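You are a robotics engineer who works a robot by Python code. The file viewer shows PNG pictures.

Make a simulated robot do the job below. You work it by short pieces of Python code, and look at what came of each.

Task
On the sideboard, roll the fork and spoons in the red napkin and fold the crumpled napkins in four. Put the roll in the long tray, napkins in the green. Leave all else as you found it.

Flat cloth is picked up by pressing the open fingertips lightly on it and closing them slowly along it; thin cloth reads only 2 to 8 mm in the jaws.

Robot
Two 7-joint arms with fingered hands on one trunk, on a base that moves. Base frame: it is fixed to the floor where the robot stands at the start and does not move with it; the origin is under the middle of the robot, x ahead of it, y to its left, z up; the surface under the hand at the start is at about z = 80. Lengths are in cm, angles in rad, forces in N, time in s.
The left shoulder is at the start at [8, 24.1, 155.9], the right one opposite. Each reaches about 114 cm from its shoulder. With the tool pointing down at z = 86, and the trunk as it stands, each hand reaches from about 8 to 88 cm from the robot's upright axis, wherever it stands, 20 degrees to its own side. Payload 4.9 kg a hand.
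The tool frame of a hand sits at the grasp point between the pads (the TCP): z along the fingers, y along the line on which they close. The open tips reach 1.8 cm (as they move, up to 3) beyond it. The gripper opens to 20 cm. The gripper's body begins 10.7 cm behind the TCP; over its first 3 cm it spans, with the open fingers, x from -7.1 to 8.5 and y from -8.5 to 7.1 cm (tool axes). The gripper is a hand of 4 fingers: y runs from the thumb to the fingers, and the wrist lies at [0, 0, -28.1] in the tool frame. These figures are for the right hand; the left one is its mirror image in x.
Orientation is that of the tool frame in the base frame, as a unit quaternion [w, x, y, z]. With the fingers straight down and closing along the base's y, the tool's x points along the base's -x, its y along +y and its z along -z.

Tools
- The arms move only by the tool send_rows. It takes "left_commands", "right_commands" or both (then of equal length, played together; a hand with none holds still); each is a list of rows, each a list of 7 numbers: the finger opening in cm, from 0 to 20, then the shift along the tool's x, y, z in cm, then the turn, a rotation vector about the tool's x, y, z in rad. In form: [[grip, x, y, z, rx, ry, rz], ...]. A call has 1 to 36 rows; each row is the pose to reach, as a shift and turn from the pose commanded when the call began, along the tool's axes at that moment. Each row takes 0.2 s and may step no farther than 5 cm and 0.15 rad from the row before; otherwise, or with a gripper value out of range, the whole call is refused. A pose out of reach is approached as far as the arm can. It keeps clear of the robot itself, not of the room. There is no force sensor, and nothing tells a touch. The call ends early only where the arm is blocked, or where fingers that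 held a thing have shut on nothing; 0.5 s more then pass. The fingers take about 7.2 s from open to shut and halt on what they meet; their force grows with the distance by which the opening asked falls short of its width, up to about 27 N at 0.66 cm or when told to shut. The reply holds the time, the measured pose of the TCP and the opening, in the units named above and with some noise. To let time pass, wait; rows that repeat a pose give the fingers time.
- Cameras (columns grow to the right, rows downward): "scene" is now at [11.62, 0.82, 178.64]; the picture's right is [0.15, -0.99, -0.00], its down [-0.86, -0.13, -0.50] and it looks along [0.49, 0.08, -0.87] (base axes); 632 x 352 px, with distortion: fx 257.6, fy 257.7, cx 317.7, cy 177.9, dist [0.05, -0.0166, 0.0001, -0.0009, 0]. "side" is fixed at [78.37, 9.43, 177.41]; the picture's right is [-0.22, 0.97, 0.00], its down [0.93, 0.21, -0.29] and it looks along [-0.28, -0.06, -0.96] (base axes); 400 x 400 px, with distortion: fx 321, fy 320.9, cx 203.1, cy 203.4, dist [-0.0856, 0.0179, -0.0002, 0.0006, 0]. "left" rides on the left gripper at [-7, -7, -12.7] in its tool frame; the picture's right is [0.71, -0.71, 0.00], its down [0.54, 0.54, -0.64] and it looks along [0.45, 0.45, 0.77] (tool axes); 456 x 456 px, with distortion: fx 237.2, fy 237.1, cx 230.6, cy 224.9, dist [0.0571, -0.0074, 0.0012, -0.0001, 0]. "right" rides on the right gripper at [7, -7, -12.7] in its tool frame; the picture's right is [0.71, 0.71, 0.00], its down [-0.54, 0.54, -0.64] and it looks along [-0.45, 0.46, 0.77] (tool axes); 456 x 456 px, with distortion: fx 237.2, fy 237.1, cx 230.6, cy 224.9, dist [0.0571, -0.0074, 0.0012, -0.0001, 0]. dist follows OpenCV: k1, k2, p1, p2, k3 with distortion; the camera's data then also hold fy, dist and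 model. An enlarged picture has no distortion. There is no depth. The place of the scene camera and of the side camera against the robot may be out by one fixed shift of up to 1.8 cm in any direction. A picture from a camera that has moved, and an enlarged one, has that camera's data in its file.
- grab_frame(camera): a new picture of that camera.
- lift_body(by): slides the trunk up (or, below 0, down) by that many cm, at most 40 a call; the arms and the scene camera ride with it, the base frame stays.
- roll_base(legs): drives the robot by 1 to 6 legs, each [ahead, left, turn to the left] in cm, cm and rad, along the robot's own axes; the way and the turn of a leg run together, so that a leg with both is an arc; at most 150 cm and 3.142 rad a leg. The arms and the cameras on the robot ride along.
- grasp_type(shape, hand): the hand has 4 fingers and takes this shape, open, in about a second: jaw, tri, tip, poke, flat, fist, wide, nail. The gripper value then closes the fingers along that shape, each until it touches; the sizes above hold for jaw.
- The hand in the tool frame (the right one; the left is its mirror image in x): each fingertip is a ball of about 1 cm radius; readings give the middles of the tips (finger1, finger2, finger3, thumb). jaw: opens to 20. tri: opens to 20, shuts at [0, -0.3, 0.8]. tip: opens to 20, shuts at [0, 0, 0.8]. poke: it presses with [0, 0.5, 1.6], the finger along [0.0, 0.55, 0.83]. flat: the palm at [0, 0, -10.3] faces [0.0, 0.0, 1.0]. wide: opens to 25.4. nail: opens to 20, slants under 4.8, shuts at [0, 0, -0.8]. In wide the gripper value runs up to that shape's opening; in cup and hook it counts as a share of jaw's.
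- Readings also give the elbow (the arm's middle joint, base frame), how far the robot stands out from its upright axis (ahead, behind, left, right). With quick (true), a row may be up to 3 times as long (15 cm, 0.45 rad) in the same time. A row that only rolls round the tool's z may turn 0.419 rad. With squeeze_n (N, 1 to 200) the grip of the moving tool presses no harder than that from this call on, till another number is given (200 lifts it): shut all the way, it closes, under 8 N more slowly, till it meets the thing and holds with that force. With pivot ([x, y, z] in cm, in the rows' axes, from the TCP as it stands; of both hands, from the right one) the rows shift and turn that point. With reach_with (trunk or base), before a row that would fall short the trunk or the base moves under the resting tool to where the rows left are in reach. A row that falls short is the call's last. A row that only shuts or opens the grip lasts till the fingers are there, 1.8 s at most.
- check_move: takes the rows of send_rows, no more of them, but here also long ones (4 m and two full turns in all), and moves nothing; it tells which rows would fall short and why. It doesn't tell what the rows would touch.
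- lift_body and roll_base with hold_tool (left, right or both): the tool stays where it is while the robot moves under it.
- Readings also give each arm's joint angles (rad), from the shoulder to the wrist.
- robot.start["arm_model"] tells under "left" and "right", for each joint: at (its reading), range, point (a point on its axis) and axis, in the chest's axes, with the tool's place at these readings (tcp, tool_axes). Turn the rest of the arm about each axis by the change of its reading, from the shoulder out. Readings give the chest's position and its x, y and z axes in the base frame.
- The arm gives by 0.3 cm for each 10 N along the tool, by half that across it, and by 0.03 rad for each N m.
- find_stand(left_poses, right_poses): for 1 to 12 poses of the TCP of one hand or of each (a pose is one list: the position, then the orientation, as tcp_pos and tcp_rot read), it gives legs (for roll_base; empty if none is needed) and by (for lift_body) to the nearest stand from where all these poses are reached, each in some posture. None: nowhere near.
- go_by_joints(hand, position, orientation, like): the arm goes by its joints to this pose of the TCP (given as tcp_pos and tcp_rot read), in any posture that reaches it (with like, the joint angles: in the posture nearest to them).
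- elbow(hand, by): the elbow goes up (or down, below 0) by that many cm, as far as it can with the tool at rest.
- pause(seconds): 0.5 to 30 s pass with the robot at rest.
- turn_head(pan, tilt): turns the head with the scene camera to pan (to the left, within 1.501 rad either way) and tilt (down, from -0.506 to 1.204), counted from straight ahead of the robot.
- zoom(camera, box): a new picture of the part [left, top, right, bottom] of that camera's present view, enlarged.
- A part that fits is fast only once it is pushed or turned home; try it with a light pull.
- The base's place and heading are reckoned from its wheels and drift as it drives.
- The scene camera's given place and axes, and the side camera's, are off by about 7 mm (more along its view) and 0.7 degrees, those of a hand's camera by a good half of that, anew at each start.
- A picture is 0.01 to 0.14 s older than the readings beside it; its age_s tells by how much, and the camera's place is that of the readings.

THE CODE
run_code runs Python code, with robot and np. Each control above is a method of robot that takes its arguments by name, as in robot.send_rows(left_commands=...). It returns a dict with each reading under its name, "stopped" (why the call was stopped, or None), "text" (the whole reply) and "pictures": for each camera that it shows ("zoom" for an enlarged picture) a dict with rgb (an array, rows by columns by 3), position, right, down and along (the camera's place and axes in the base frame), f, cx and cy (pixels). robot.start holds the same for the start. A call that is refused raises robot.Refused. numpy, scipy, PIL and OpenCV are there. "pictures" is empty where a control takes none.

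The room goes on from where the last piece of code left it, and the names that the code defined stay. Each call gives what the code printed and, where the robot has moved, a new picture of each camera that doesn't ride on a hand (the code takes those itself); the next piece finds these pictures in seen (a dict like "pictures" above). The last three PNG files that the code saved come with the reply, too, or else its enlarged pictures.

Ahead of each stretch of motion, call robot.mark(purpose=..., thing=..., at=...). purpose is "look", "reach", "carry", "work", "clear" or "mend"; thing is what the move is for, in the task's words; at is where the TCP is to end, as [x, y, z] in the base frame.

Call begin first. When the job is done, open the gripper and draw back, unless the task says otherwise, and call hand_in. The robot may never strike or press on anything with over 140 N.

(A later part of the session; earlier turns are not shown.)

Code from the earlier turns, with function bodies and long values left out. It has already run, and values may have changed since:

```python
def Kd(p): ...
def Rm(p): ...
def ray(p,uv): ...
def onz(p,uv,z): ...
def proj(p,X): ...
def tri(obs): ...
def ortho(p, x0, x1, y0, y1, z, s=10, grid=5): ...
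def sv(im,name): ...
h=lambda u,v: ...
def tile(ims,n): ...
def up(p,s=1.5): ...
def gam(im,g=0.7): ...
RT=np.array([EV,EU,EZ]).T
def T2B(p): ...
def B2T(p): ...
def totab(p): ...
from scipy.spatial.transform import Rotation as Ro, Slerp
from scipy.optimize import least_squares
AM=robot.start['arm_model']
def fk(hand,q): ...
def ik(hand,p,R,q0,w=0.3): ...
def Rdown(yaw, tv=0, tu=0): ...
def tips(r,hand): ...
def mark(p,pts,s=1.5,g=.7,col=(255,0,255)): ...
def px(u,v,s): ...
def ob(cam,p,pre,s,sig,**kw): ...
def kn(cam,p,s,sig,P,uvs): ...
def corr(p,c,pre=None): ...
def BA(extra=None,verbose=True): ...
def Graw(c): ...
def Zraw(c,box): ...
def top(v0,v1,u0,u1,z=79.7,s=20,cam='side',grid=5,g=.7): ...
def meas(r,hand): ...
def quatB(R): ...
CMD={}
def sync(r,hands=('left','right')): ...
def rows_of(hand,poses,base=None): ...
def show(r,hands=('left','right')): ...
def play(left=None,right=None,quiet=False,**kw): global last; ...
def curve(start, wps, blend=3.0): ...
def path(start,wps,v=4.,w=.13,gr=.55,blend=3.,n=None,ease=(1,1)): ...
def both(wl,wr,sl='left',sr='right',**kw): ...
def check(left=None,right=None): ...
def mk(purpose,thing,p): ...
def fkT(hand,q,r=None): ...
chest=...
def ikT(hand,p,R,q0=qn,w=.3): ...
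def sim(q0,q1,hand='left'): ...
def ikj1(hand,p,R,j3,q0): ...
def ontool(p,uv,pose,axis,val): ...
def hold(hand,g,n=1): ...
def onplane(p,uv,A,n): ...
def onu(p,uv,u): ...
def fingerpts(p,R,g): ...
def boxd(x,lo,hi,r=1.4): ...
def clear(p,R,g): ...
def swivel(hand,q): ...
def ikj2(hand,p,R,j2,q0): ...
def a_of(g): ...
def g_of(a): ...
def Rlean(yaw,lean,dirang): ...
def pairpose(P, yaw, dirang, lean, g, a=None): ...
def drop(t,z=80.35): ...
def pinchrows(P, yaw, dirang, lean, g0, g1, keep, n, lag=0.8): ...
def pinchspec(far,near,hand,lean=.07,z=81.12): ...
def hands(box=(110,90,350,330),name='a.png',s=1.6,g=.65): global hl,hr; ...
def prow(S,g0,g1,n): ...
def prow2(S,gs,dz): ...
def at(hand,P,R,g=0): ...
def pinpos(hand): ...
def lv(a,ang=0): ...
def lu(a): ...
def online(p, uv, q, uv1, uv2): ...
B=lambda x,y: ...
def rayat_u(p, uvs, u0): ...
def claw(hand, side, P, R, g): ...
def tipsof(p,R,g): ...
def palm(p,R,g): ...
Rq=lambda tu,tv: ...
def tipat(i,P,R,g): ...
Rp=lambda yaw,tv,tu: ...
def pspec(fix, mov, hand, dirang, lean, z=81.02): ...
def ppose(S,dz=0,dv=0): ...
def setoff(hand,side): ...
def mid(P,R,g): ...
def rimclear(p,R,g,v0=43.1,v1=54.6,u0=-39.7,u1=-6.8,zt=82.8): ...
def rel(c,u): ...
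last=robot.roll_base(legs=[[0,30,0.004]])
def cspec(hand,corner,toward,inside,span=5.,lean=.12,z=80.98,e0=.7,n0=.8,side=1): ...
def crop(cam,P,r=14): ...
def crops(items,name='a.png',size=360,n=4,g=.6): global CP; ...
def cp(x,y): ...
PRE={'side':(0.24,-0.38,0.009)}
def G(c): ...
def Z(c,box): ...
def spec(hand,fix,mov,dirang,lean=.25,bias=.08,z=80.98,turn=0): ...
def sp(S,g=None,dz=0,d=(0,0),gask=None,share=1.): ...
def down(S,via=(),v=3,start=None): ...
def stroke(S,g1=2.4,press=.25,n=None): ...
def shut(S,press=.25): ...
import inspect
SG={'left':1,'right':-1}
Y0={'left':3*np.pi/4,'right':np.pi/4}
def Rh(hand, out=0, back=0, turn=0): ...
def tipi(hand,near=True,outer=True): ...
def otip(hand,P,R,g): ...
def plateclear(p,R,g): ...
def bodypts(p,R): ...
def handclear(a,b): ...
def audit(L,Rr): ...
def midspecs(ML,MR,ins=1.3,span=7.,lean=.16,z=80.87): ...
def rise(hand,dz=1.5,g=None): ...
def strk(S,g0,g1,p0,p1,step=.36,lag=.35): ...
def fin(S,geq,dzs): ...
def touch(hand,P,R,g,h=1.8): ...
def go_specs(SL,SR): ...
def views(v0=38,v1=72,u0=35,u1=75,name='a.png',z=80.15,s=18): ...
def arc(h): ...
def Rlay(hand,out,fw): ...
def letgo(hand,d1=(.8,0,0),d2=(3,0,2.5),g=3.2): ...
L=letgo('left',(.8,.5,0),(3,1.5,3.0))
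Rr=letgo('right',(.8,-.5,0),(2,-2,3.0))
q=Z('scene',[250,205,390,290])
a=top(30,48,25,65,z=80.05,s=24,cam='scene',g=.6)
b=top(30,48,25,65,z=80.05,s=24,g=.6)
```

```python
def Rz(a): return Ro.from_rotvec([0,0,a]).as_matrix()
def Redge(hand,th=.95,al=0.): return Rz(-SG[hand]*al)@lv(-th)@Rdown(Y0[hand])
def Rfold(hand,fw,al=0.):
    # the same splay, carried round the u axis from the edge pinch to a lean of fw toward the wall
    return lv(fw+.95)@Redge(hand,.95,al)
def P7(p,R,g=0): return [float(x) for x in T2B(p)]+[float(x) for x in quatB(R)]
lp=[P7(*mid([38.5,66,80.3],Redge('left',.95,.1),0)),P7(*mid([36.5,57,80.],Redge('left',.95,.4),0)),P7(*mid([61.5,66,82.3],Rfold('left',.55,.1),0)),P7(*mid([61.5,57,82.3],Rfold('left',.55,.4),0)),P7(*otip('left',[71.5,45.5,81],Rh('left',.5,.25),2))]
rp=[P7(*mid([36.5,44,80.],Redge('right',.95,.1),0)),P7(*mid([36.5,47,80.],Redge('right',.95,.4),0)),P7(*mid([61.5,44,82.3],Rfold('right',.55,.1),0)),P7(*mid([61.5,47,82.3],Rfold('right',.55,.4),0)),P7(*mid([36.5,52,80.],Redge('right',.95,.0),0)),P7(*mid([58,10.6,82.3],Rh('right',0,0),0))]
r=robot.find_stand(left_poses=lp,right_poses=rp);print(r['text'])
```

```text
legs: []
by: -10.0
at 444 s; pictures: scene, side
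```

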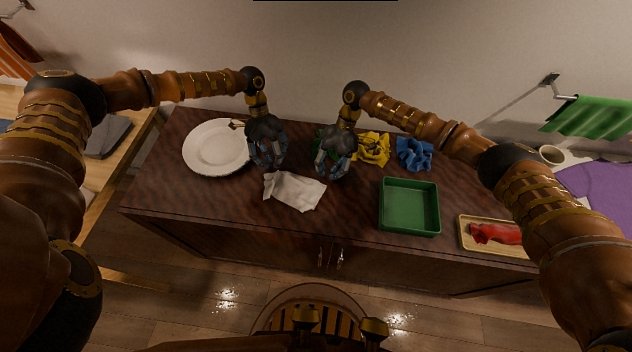

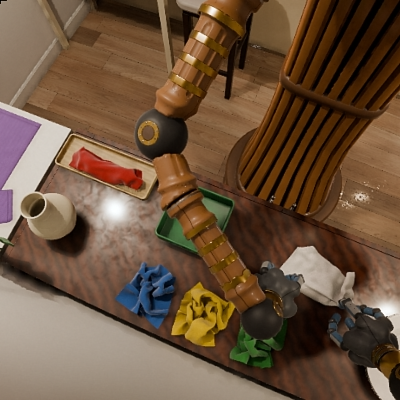

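```python
for h in('left','right'): print(h,np.round(AM[h]['range'],2).tolist())
c0,C0=chest(last);print(c0,C0.round(3))
def trial(hand,poses,d,q0):
    c=c0+np.array(d,float);rg=np.array(AM[hand]['range']);out=[];q=np.array(q0)
    for p,R,_ in poses:
        r=ik(hand,C0.T@(p-c),C0.T@R,q,.3);q=r[0] if isinstance(r,tuple) else r
        a,b,pts=fk(hand,q);err=np.linalg.norm(c+C0@a-p)
        m=np.minimum(q-rg[:,0],rg[:,1]-q);w=p+R@[0,0,-28.1]
        out.append('e%.1f m%.2f(j%d) el%.2f col%.0f'%(err,m.min(),m.argmin()+1,q[3],np.hypot(w[0]-3.5-d[0],w[1]-35.5-d[1])))
    return out
LP=[mid([52,66,90],Rfold('left',-.2,.1),0),mid([36.5,66,80],Redge('left',.95,.1),0),mid([36.5,57,80.],Redge('left',.95,.4),0),mid([61.5,66,82.3],Rfold('left',.55,.1),0),mid([61.5,57,82.3],Rfold('left',.55,.4),0),otip('left',[71.5,45.5,81],Rh('left',.5,.25),2),otip('left',[72.5,30,81],Rh('left',.5,.25),2)]
RP=[mid([52,44,90],Rfold('right',-.2,.1),0),mid([36.5,44,80.],Redge('right',.95,.1),0),mid([36.5,47,80.],Redge('right',.95,.4),0),mid([36.5,52,80.],Redge('right',.95,.0),0),mid([61.5,44,82.3],Rfold('right',.55,.1),0),mid([61.5,47,82.3],Rfold('right',.55,.4),0),mid([58,10.6,82.3],Rh('right',0,0),0),otip('right',[73,2,81],Rh('right',.3,.1),2)]
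for d in[(0,0,-10),(-8,0,-6),(-8,8,-6),(-12,6,-10),(-10,12,-8)]:
    print(d);print('  L',trial('left',LP,d,last['left_joint angles']));print('  R',trial('right',RP,d,last['right_joint angles']))
```

```text
left [[-1.87, 1.87], [-1.15, 2.16], [-2.57, 2.57], [0.03, 2.57], [-2.86, 2.86], [-2.01, 2.01], [-3.0, 3.0]]
right [[-1.87, 1.87], [-1.15, 2.16], [-2.57, 2.57], [0.03, 2.57], [-2.86, 2.86], [-2.01, 2.01], [-3.0, 3.0]]
[  4.33318695  35.96114974 142.99      ] [[ 1.    -0.008  0.005]
 [ 0.008  1.     0.001]
 [-0.005 -0.001  1.   ]]
(0, 0, -10)
  L ['e0.0 m0.16(j4) el2.41 col54', 'e8.5 m0.01(j3) el2.56 col34', 'e7.7 m0.01(j1) el2.53 col33', 'e0.0 m0.29(j6) el1.42 col80', 'e0.0 m0.35(j6) el1.40 col79', 'e0.0 m0.80(j4) el1.77 col67', 'e0.0 m0.91(j4) el1.65 col64']
  R ['e0.0 m0.28(j6) el2.17 col43', 'e0.0 m0.01(j6) el2.19 col11', 'e0.0 m0.11(j3) el2.25 col12', 'e0.0 m0.08(j6) el1.99 col19', 'e0.0 m0.01(j6) el1.20 col73', 'e0.0 m0.13(j6) el1.23 col73', 'e0.0 m0.09(j6) el2.07 col60', 'e0.0 m0.42(j6) el1.57 col79']
(-8, 0, -6)
  L ['e0.0 m0.39(j4) el2.17 col61', 'e5.6 m0.01(j3) el2.37 col37', 'e4.8 m0.01(j3) el2.34 col36', 'e0.0 m0.24(j6) el1.00 col88', 'e0.0 m0.28(j6) el0.96 col87', 'e0.0 m0.92(j6) el1.45 col74', 'e0.0 m0.99(j6) el1.32 col72']
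  R ['e0.0 m0.42(j6) el1.96 col51', 'e0.0 m0.07(j6) el2.08 col19', 'e0.0 m0.13(j3) el2.13 col19', 'e0.0 m0.02(j6) el1.88 col24', 'e0.0 m0.18(j6) el0.66 col81', 'e0.0 m0.27(j6) el0.71 col81', 'e0.0 m0.16(j6) el1.80 col67', 'e0.0 m0.51(j6) el1.22 col86']
(-8, 8, -6)
  L ['e0.0 m0.37(j4) el2.19 col57', 'e6.5 m0.01(j3) el2.41 col30', 'e5.5 m0.01(j3) el2.38 col30', 'e0.0 m0.18(j6) el1.02 col85', 'e0.0 m0.25(j6) el0.97 col84', 'e0.0 m0.87(j6) el1.42 col72', 'e0.0 m0.97(j6) el1.22 col72']
  R ['e0.0 m0.43(j6) el2.07 col51', 'e0.0 m0.05(j3) el2.20 col18', 'e0.5 m0.01(j3) el2.23 col20', 'e0.0 m0.10(j6) el2.04 col19', 'e0.0 m0.10(j6) el0.86 col81', 'e0.0 m0.18(j6) el0.87 col81', 'e0.0 m0.15(j6) el1.78 col71', 'e0.0 m0.50(j6) el1.10 col90']
(-12, 6, -10)
  L ['e0.0 m0.44(j4) el2.13 col61', 'e3.5 m0.01(j3) el2.44 col34', 'e2.6 m0.01(j3) el2.41 col34', 'e0.0 m0.13(j6) el0.88 col89', 'e0.0 m0.19(j6) el0.83 col89', 'e0.0 m0.83(j6) el1.35 col77', 'e0.0 m0.93(j6) el1.15 col76']
  R ['e0.0 m0.42(j6) el1.98 col55', 'e0.0 m0.12(j6) el2.24 col22', 'e0.0 m0.09(j3) el2.27 col24', 'e0.0 m0.02(j6) el2.07 col24', 'e0.0 m0.12(j6) el0.63 col85', 'e0.0 m0.19(j6) el0.66 col85', 'e0.0 m0.12(j6) el1.72 col73', 'e0.0 m0.47(j6) el1.02 col93']
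(-10, 12, -8)
  L ['e0.0 m0.41(j4) el2.16 col57', 'e4.7 m0.01(j3) el2.41 col29', 'e3.5 m0.01(j3) el2.38 col28', 'e0.0 m0.13(j6) el0.95 col86', 'e0.0 m0.21(j6) el0.89 col85', 'e0.0 m0.84(j6) el1.35 col74', 'e0.0 m0.96(j6) el1.10 col74']
  R ['e0.0 m0.44(j6) el2.08 col53', 'e0.2 m0.01(j3) el2.28 col20', 'e1.2 m0.01(j3) el2.31 col23', 'e0.0 m0.17(j6) el2.14 col20', 'e0.0 m0.07(j6) el0.85 col83', 'e0.0 m0.15(j6) el0.85 col84', 'e0.0 m0.15(j6) el1.72 col74', 'e0.0 m0.49(j6) el0.97 col94']
at 444 s; pictures: none, as the robot has not moved
```

```python
def ikm(hand,p,R,c,q0):
    rg=np.array(AM[hand]['range']);p=C0.T@(p-c);R=C0.T@R
    def f(q):
        a,b,_=fk(hand,q);m=np.minimum(q-rg[:,0],rg[:,1]-q)
        return np.r_[a-p,30*Ro.from_matrix(b@R.T).as_rotvec(),.05*(q-q0),.6*np.maximum(0,.5-m)**2*4]
    s=least_squares(f,np.clip(q0,rg[:,0]+.02,rg[:,1]-.02),bounds=(rg[:,0]+.01,rg[:,1]-.01),max_nfev=40,xtol=1e-4,ftol=1e-4)
    q=s.x;m=np.minimum(q-rg[:,0],rg[:,1]-q);e=np.linalg.norm(s.fun[:6])
    return q,(m.min() if e<.3 else -e/10),m.argmin()+1
import time;t0=time.time()
qL=np.array([1.2,1.3,-2.2,2.0,.8,-1,-1.3]);qR=np.array([.45,.95,-1.8,1.8,.7,-1.2,-.9])
for th,al in[(.85,.1),(.85,.4)]:
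  print('th,al',th,al)
  for d in[(-10,0,0),(-10,10,0),(-10,20,0),(-16,10,0),(-16,20,0),(-16,20,-10),(-16,20,10),(-22,15,-10),(-22,15,-20)]:
    c=c0+np.array(d,float);o=[]
    for h,u in(('left',66 if al<.2 else 58),('right',44 if al<.2 else 48)):
        for P,R in(([37,u,80],Redge(h,th,al)),([61.5,u,82.3],Rfold(h,.35,al))):
            p=mid(P,R,0)[0];q,m,j=ikm(h,p,R,c,qL if h=='left' else qR);o.append('%5.2f(j%d)'%(m,j))
    print(d,*o)
print(time.time()-t0)
print(np.round(AM['left']['point'],1))
```

```text
th,al 0.85 0.1
(-10, 0, 0) -0.54(j3)  0.51(j6)  0.26(j3)  0.52(j6)
(-10, 10, 0) -0.65(j3)  0.53(j6)  0.03(j3)  0.50(j6)
(-10, 20, 0) -0.33(j3)  0.56(j6) -0.46(j3)  0.50(j6)
(-16, 10, 0) -0.22(j3)  0.50(j6)  0.13(j3)  0.47(j6)
(-16, 20, 0)  0.02(j3)  0.52(j6) -0.09(j3)  0.47(j6)
(-16, 20, -10)  0.12(j3)  0.46(j6)  0.08(j3)  0.43(j6)
(-16, 20, 10) -0.13(j3) -0.15(j4) -0.25(j3) -0.10(j4)
(-22, 15, -10)  0.21(j3)  0.42(j6)  0.28(j3)  0.32(j4)
(-22, 15, -20)  0.09(j4)  0.42(j6)  0.14(j4)  0.40(j6)
th,al 0.85 0.4
(-10, 0, 0) -0.45(j3)  0.57(j6)  0.23(j3)  0.59(j6)
(-10, 10, 0) -0.51(j3)  0.60(j6)  0.01(j3)  0.56(j6)
(-10, 20, 0) -0.16(j3)  0.64(j6) -0.45(j3)  0.55(j6)
(-16, 10, 0) -0.08(j3)  0.54(j6)  0.12(j3)  0.45(j4)
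(-16, 20, 0)  0.08(j3)  0.49(j4) -0.05(j3)  0.49(j6)
(-16, 20, -10)  0.18(j3)  0.50(j6)  0.09(j3)  0.44(j6)
(-16, 20, 10)  0.03(j3) -0.25(j4) -0.21(j3) -0.18(j4)
(-22, 15, -10)  0.27(j3)  0.23(j4)  0.29(j3)  0.23(j4)
(-22, 15, -20)  0.13(j4)  0.42(j6)  0.15(j4)  0.41(j6)
1.6843767166137695
[[  7.3  24.4  11. ]
 [  7.4  24.4   0. ]
 [ 12.2  15.7  -9. ]
 [ 27.3  -2.8 -29.6]
 [ 40.5   1.2 -30.5]
 [ 64.6  15.  -26.5]
 [ 64.6  15.  -33.5]]
at 444 s; pictures: none, as the robot has not moved
```

```python
p=G('side')
for uv in[(213,97),(238,72),(188,60)]: print(onz(p,np.array(uv,float),0).round(0))
a=top(-110,40,-40,120,z=0,s=5,cam='side',grid=20)
sv(a,'a.png')
print(PRE)
views(66,90,-5,50,'b.png',z=80.2,s=14)
pL,RLn,g=CMD['left']
print(min(plateclear(pL+s*np.array([-22,15,0]),RLn,g) for s in np.linspace(0,1,21)))
print(np.arctan2(RT[1,0],RT[0,0]))
```

```text
[-43. -22.   0.]
[-68. -15.   0.]
[-64. -50.  -0.]
{'side': (0.24, -0.38, 0.009)}
2.38
-0.169
at 444 s; pictures: a.png, b.png
```

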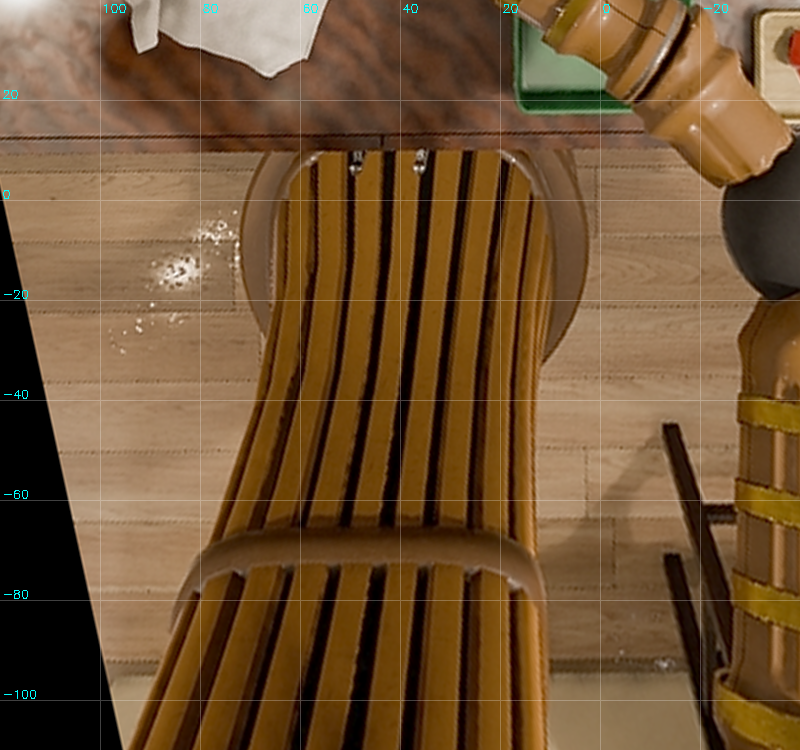

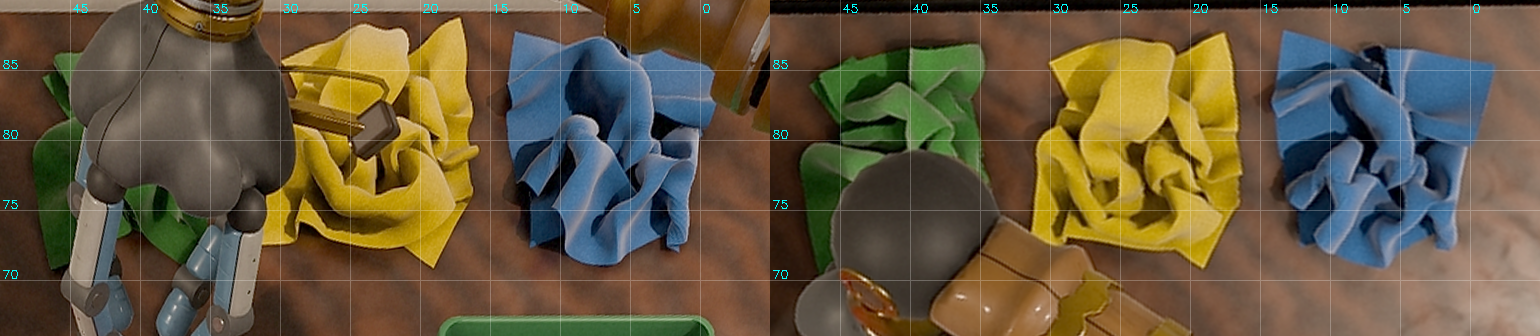

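```python
mk('reach','napkins: stand for pinching hems at the front edge',CMD['right'][0]+[-22,15,0])
r=robot.lift_body(by=-10,hold_tool='both');print(r['stopped'],r['chest position'])
r=robot.roll_base(legs=[[-21.8,15.3,0]]);last=r;print(r['text'])
sync(last);print(CMD['left'][0],CMD['right'][0],chest(last)[0])
views(34,90,15,75,'a.png',z=80.1,s=12)
```

```text
None [10.26, 34.72, 133.04]
time_s: 448.3
left_tcp_pos: [53.65, 66.9, 85.91]
left_tcp_rot: [0.155, 0.876, -0.425, -0.168]
left_grip_width: 3.35
left_shape: jaw
left_fingertips: [[-2.59, -0.02, 0.97], [-0.01, 2.61, 0.77], [2.63, 0.07, 0.83], [-0.11, -2.6, 0.79]]
left_joint angles: [0.833, 1.4, -1.871, 1.566, 1.824, -1.447, -1.627]
left_elbow: [38.5, 99.8, 124.2]
right_tcp_pos: [49.34, 46.74, 86.16]
right_tcp_rot: [-0.14, -0.278, 0.933, 0.182]
right_grip_width: 3.04
right_shape: jaw
right_fingertips: [[2.59, 0.05, 0.8], [-0.01, 2.55, 0.97], [-2.57, 0.01, 0.91], [0.03, -2.67, 0.75]]
right_joint angles: [0.422, 1.103, -1.517, 1.489, 1.559, -1.6, -1.244]
right_elbow: [30.3, 9.4, 113.1]
trunk travel left (down, up): [-34.8, 49.2]
robot x, y, heading: [-9.78, 52.63, -0.156]
stands out: [78.0, 30.0, 62.0, 45.0]
chest position: [-9.04, 52.84, 133.03]
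chest axes: [[0.9881, -0.1539, -0.005], [0.1539, 0.9881, -0.0012], [0.0052, 0.0004, 1.0]]
head pan, tilt: [0.148, 1.045]
[41.63331505 74.97065811 85.91      ] [40.77556272 54.37294074 86.16      ] [-17.79872381  50.56671465 133.03      ]
at 448 s; pictures: scene, side, a.png
```

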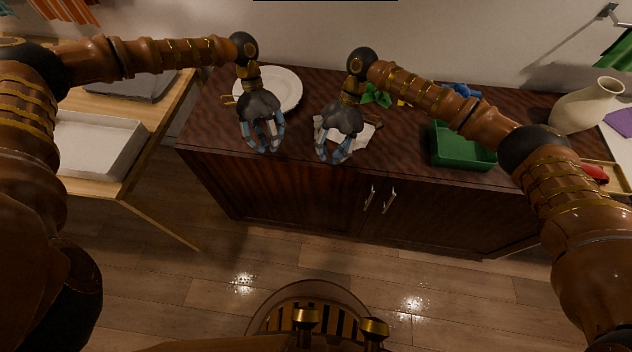

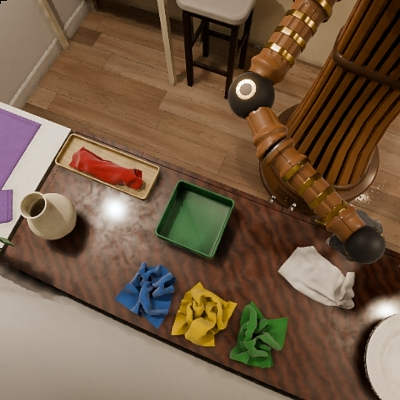

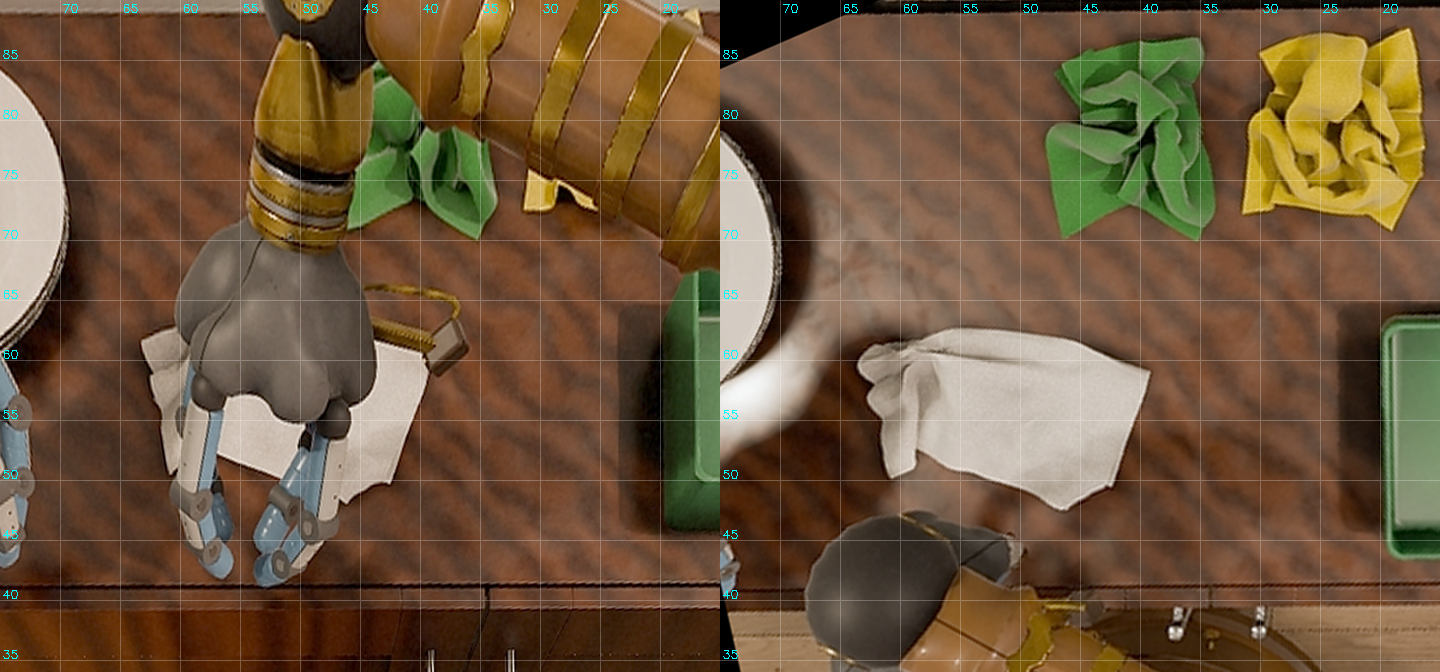

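```python
a=top(34,50,60,84,z=80.03,s=26,cam='left',grid=2,g=.55);b=top(34,50,44,68,z=80.03,s=26,cam='right',grid=2,g=.55)
c=top(34,50,60,84,z=80.03,s=26,cam='side',grid=2,g=.55);d=top(34,50,44,68,z=80.03,s=26,cam='scene',grid=2,g=.55)
sv(np.vstack([np.hstack([a,b]),np.hstack([c,d])]),'a.png')
a=top(44,68,38,66,z=80.3,s=22,cam='right',grid=2);b=top(44,68,38,66,z=80.3,s=22,cam='side',grid=2)
sv(np.hstack([a,b]),'b.png')
```

```text
at 448 s; pictures: a.png, b.png
```

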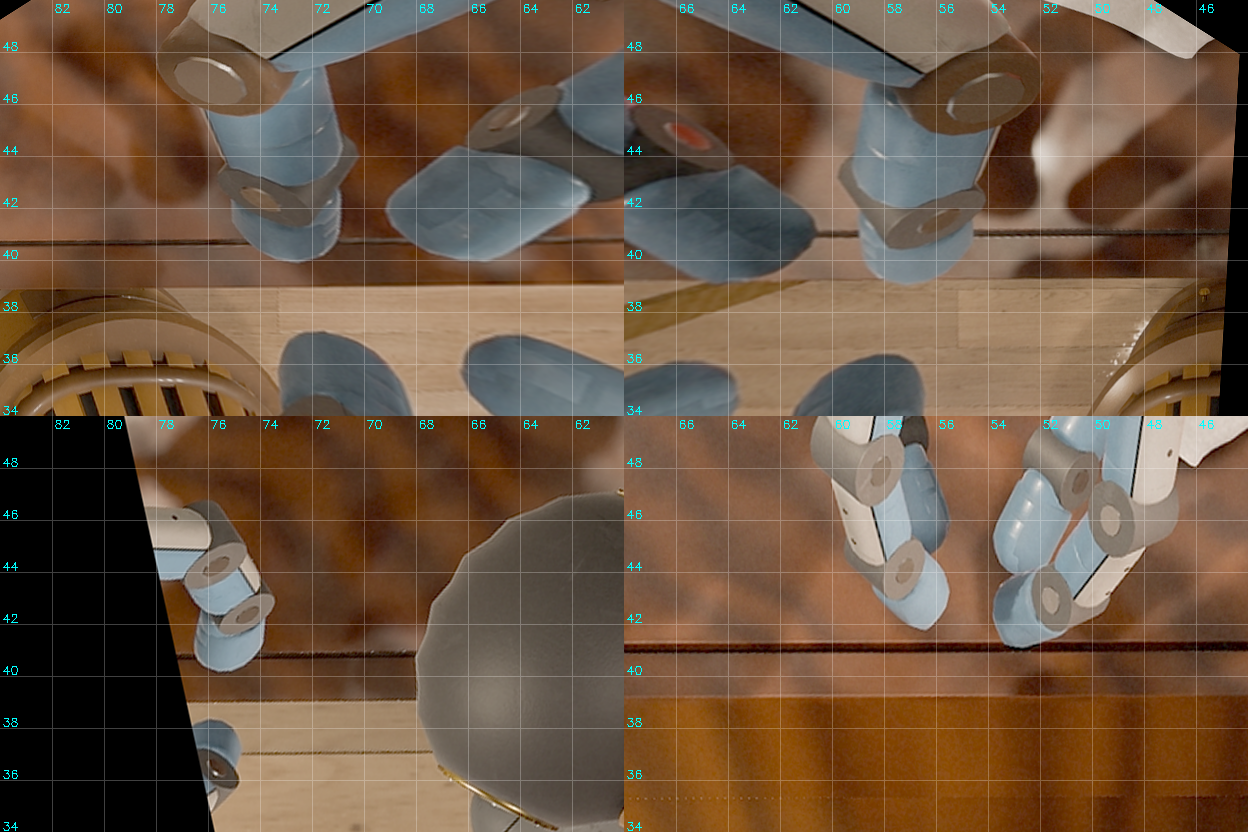

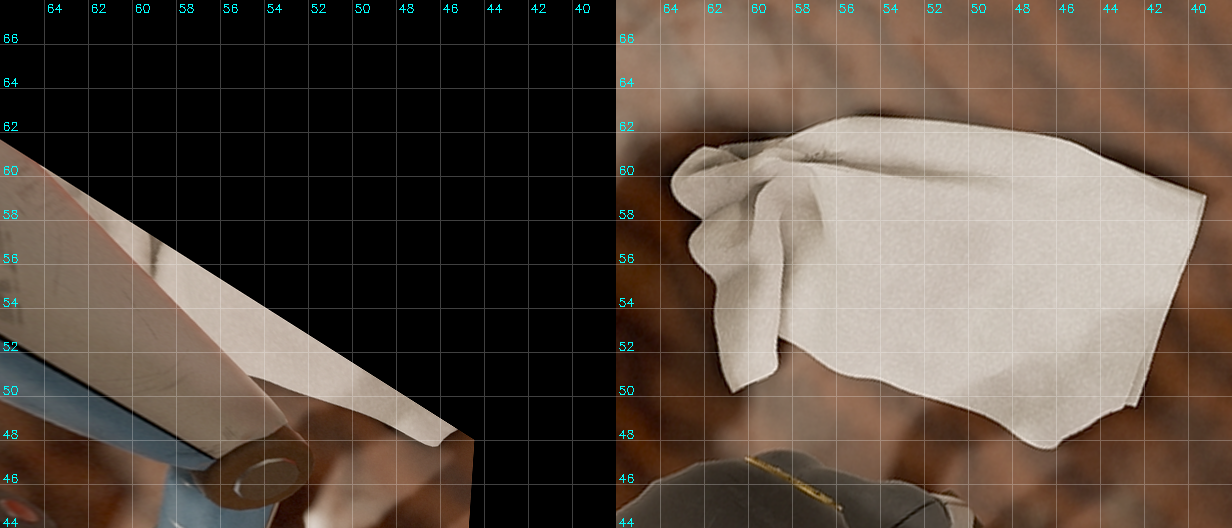

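```python
g=8.6;ph=np.radians(71.4);c_a=np.array([56.0,49.4]);c_b=np.array([45.5,53.7]);zp=80.95
def flatpose(hand,c,z,ang,g): return mid([c[0],c[1],z],Rz(ang)@Rdown(Y0[hand]),g)
Rr=path('right',[flatpose('right',c_a,85.,ph,g),flatpose('right',c_a,81.9,ph,g),flatpose('right',c_a,zp,ph,g)],v=[3.5,1.5,.45],w=.14,blend=1.5)
audit([],Rr);check(None,Rr)
mk('reach','white napkin: press the strip',Rr[-1][0])
play(None,Rr)
print(tips(last,'right').round(2))
def screw(ca,cb,dphi,s):
    R=Rz(dphi)[:2,:2];c=np.linalg.solve(np.eye(2)-R,np.array(cb)-R@ca);return Rz(dphi*s)[:2,:2]@(np.array(ca)-c)+c
w=[flatpose('right',screw(c_a,c_b,-ph,s),zp,ph*(1-s),g) for s in np.linspace(0,1,7)[1:]]
Rr=path('right',w,v=1.3,w=.1,blend=.5)
print(min(tipsof(*a)[:,0].min() for a in Rr));audit([],Rr)
mk('work','white napkin: turn the strip to the front edge',Rr[-1][0])
play(None,Rr)
views(30,70,35,72)
```

```text
n 16 plate 9.43 hands 8.91 green tray L/R 49.65 20.33 lowest 83.12 79.95
every row is in reach
right fingertips at the last pose, as now bent (base frame): [[64.2, 36.8, 81.0], [61.0, 38.5, 80.9], [62.7, 41.7, 80.9], [66.0, 40.0, 81.0]]
right t 451.8 pos [56.05 49.38 82.07] err [ 0.05 -0.02  0.32] rerr [ 0.001 -0.003 -0.002] grip 8.46 q [0.346, 1.237, -1.651, 1.319, 1.26, -1.41, -2.573] elb [ 31.  17. 118.]
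[[58.38 44.67 81.24]
 [51.27 47.   81.34]
 [53.64 54.05 81.27]
 [60.78 51.74 81.13]]
41.8
n 15 plate 9.43 hands 9.08 green tray L/R 49.65 19.34 lowest 83.12 79.95
right t 455.4 pos [45.56 53.65 82.04] err [ 0.06 -0.05  0.29] rerr [ 0.001 -0.006  0.001] grip 8.62 q [0.394, 1.087, -1.59, 1.621, 1.077, -1.571, -1.114] elb [ 28.  16. 112.]
at 456 s; pictures: scene, side, a.png
```

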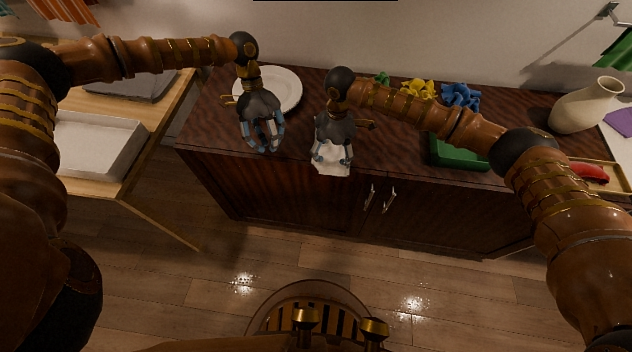

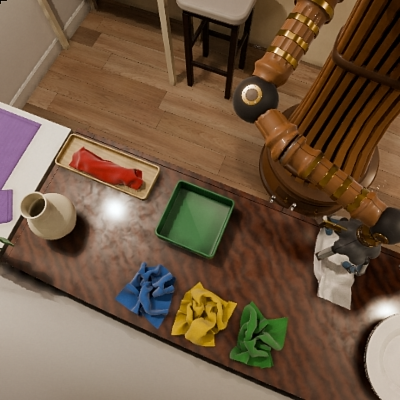

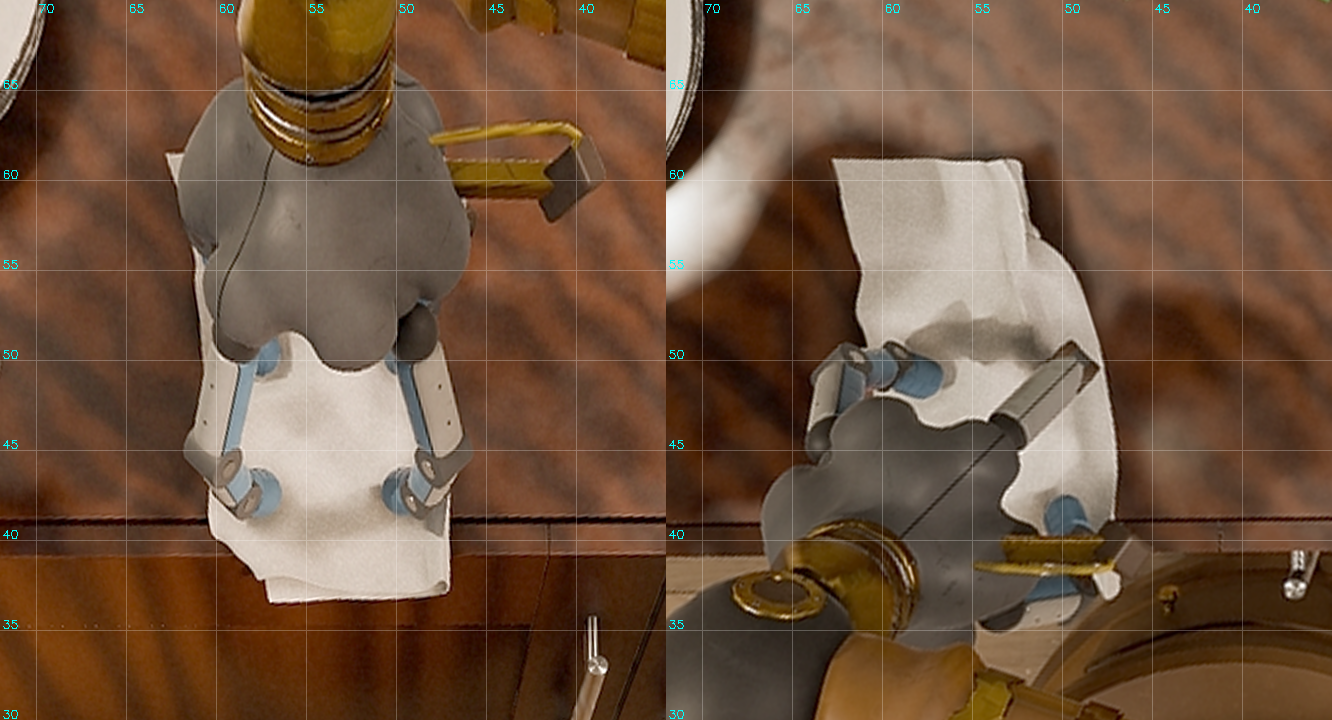

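```python
TH=.88;AL=.42;ge=4.4
wl=[mid([34.0,58.5,82.0],Redge('left',TH,AL),ge)]
wr=[rise('right',1.2),rise('right',3.0,7.5),mid([37.5,47.5,85.5],Redge('right',.6,.3),5),mid([34.0,46.5,82.0],Redge('right',TH,AL),ge)]
L,Rr=both([mid([37.5,66,85.5],Redge('left',.35,.2),ge)]+wl,wr,v=2.5,blend=1.5)
audit(L,Rr);check(L,Rr)
mk('reach','white napkin: the overhanging end',wr[-1][0])
play(L,Rr)
views(30,70,35,72)
hands((60,40,400,380),'b.png',1.6)
```

```text
n 13 plate 9.7 hands 0.23 green tray L/R 35.55 22.72 lowest 78.95 78.95
every row is in reach
left fingertips at the last pose, as now bent (base frame): [[43.5, 54.0, 80.5], [41.3, 51.0, 80.6], [43.3, 49.7, 83.4], [45.3, 52.8, 83.4]]
right fingertips at the last pose, as now bent (base frame): [[40.0, 35.9, 79.2], [38.1, 43.1, 79.1], [42.7, 44.3, 84.9], [44.6, 37.0, 84.9]]
left t 458.7 pos [33.41 58.67 82.5 ] err [-0.03 -0.09 -0.01] rerr [-0.     0.003  0.   ] grip 4.49 q [1.005, 1.168, -2.414, 2.344, -0.23, -1.141, -0.853] elb [ 12. 107. 113.]
right t 458.7 pos [33.45 46.14 82.48] err [ 0.01 -0.11 -0.03] rerr [-0.004 -0.001 -0.   ] grip 4.45 q [0.974, 1.082, -2.379, 2.332, -0.223, -1.225, -0.899] elb [ 14.  -3. 110.]
at 459 s; pictures: scene, side, a.png, b.png
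```

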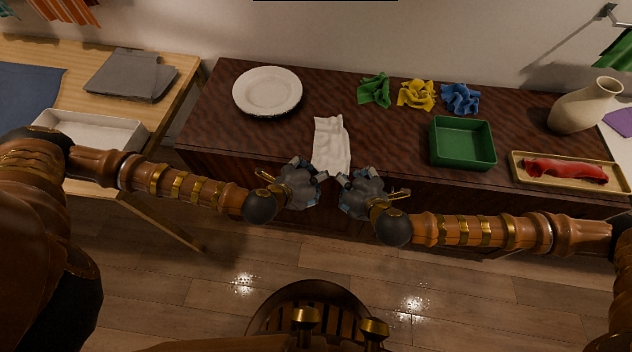

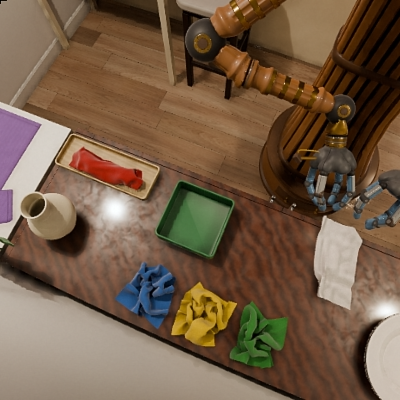

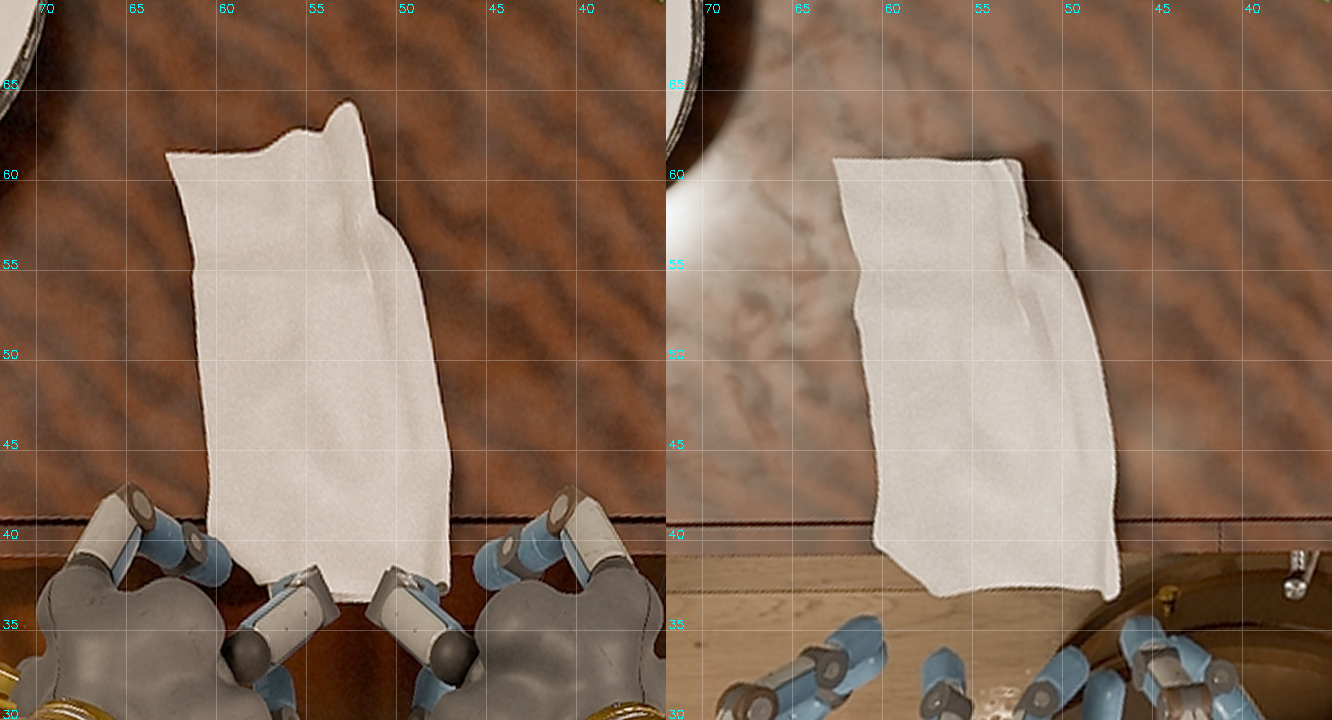

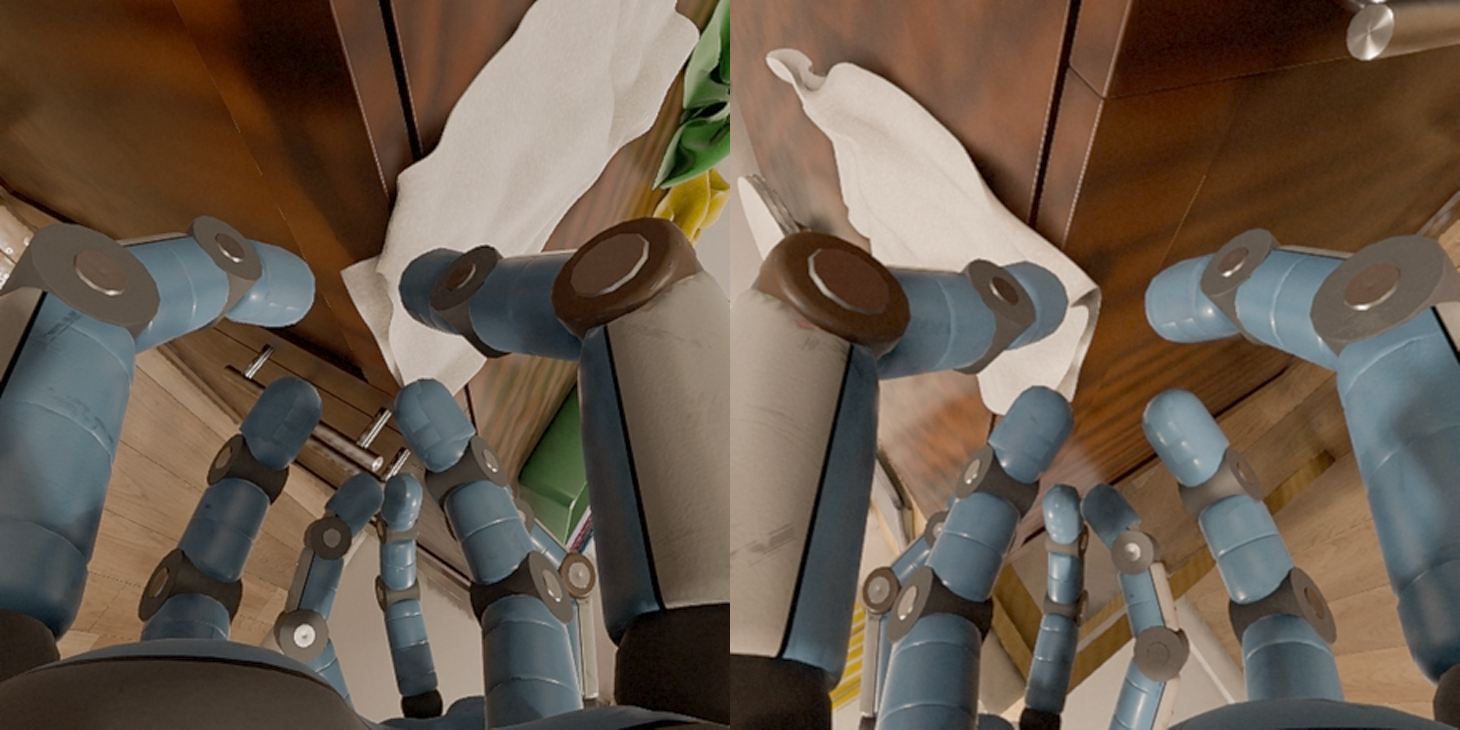

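```python
crops([('left',[38,58.5,80.3],45),('side',[38,57,80.3],16),('scene',[38,57,80.3],12),('right',[38,55,80.3],45),
       ('right',[38,47.5,80.5],45),('right',[59,53,81],35),('left',[58,60,80.5],45),('scene',[59,56,80.5],16)],'a.png',size=400,n=4,g=.9)
```

```text
at 459 s; pictures: a.png
```

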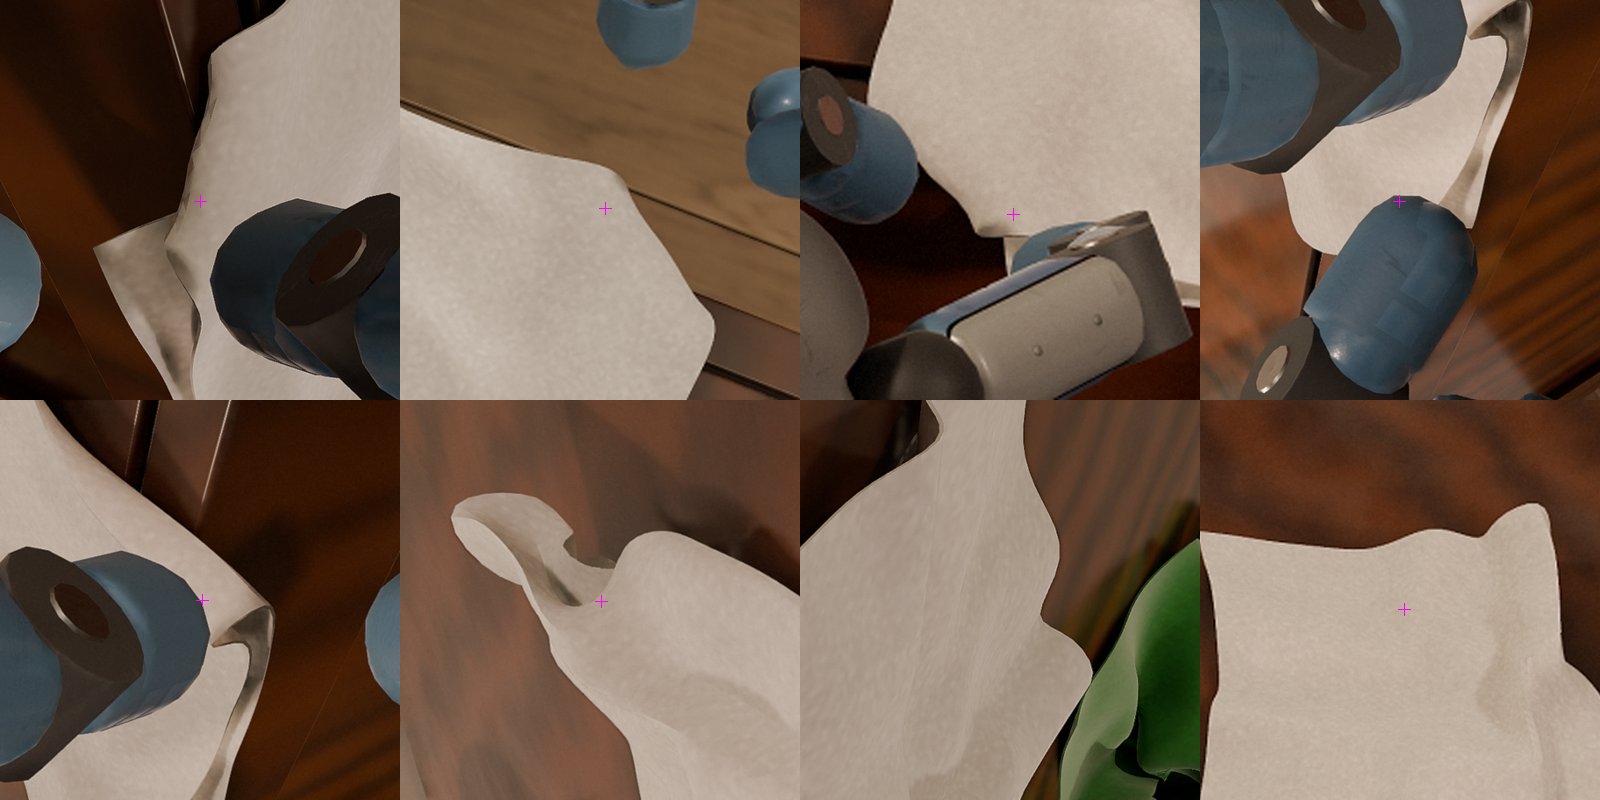

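```python
print('A',tri([cp(166,252),cp(975,233),cp(617,173)]))
print('B',tri([cp(212,50),cp(713,322)]))
print('C',tri([cp(94,247),cp(1474,227)]))
q,uv=cp(94,247)
for z in(80,79.5,79,78.5): print(z,onz(q,uv,z).round(2))
print('foldend',tri([cp(270,610)]+[cp(1528,5)]))
```

```text
A (array([37.22, 57.52, 80.  ]), [0.28, 0.38, 0.51])
B (array([39.61, 60.41, 79.94]), [0.1, 0.1])
C (array([37.24, 57.11, 77.93]), [0.06, 0.06])
80 [35.77 59.48 80.  ]
79.5 [36.11 58.92 79.5 ]
79 [36.44 58.35 79.  ]
78.5 [36.78 57.79 78.5 ]
foldend (array([28.98, 33.55, 90.62]), [0.0, 0.0])
at 459 s; pictures: none, as the robot has not moved
```

```python
def edge_v(u): return 39.3-.012*(u-50)
def doorclear(p,R,g):
    m=99
    for x,r in fingerpts(p,R,g):
        dv=max(0,edge_v(x[1])-x[0]);dz=max(0,x[2]-80.03);m=min(m,np.hypot(dv,dz)-r)
        for uh in(38.5,31.8): m=min(m,np.hypot(np.hypot(x[1]-uh,max(0,x[2]-76.8)),max(0,35.3-x[0]))-r-.6)
    return round(m,2)
def outerpair(hand,P,R,g,a0=.92):
    # pose whose outer pair of tips, once shut, meets at P
    lat=Rdown(Y0[hand]).T@np.array([0,SG[hand],0.])
    return (np.array(P,float)-R@(a0*lat+[0,0,.8]),R,g)
RRe=Redge('right',TH,AL);ge=3.4;Pp=np.array([38.55,55.8,80.42])
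fin_=outerpair('right',Pp,RRe,ge);print(tipsof(*fin_),doorclear(*fin_),doorclear(fin_[0],RRe,.6))
wr=[outerpair('right',Pp+[-3.5,1,.6],RRe,ge),outerpair('right',Pp+[-1.6,5.2,.05],RRe,ge),outerpair('right',Pp+[-.7,4,.05],RRe,ge),outerpair('right',Pp+[-.6,.5,.05],RRe,ge),fin_]
wl=[mid([33.5,74,83.5],Redge('left',TH,.3),4.4)]
Rr=path('right',wr,v=[2.5,2,1.2,1.,.5],blend=.7);L=path('left',wl,v=3.)
audit(L,Rr);print([doorclear(*a) for a in Rr]);check(L+[L[-1]]*(len(Rr)-len(L)),Rr)
print([l for l in last['text'].split('\n') if 'allow' in l])
```

```text
[[37.8 54.4 78.9]
 [36.3 57.9 78.9]
 [38.5 58.9 81.9]
 [40.1 55.4 81.9]] 0.4 0.11
n 15 plate 21.92 hands 0.23 green tray L/R 36.13 23.28 lowest 79.01 77.64
[np.float64(3.78), np.float64(3.58), np.float64(3.31), np.float64(3.04), np.float64(2.77), np.float64(2.3), np.float64(1.59), np.float64(0.98), np.float64(0.91), np.float64(0.91), np.float64(0.91), np.float64(0.91), np.float64(0.77), np.float64(0.49), np.float64(0.4)]
every row is in reach
left fingertips at the last pose, as now bent (base frame): [[45.2, 69.9, 81.8], [43.2, 65.9, 81.8], [45.7, 64.6, 85.2], [47.8, 68.6, 85.3]]
right fingertips at the last pose, as now bent (base frame): [[46.3, 47.0, 78.9], [45.1, 51.2, 78.8], [47.8, 51.7, 82.1], [49.0, 47.6, 82.1]]
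["left joints allow a turn about the tool's z of: [2.618, -4.887]", "right joints allow a turn about the tool's z of: [2.094, -2.793]"]
at 459 s; pictures: scene, side
```

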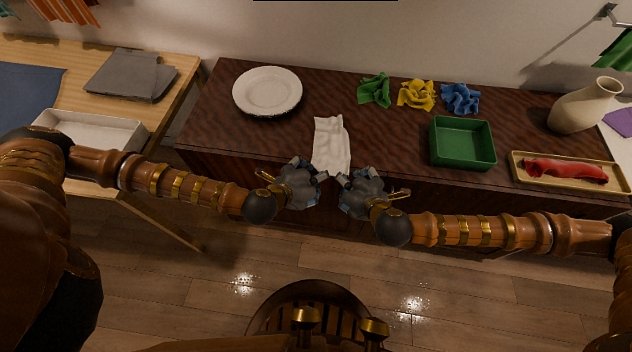

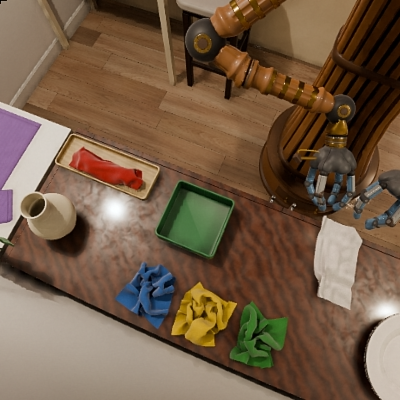

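```python
mk('mend','white napkin: pinch the top layer to open it again',fin_[0])
play(L,Rr)
print(tips(last,'right').round(2))
crops([('right',[38,56,80.],60),('left',[38,56,80],45),('side',[38,56,80.3],18),('scene',[38,56,80.3],14)],'a.png',size=400,n=4,g=.9)
```

```text
left t 462.1 pos [32.89 74.12 84.  ] err [-0.02 -0.06 -0.01] rerr [-0.005  0.    -0.005] grip 4.49 q [1.3, 1.388, -2.517, 2.402, -0.326, -0.937, -0.738] elb [  3. 116. 122.]
right t 462.1 pos [37.63 56.36 80.91] err [ 0.01 -0.03 -0.02] rerr [-0.004 -0.001 -0.   ] grip 3.43 q [0.733, 0.925, -2.166, 2.138, -0.14, -1.276, -0.97] elb [ 18.   6. 104.]
[[37.8  54.43 78.97]
 [36.32 57.85 78.88]
 [38.57 58.78 81.8 ]
 [40.04 55.35 81.81]]
at 462 s; pictures: scene, side, a.png
```

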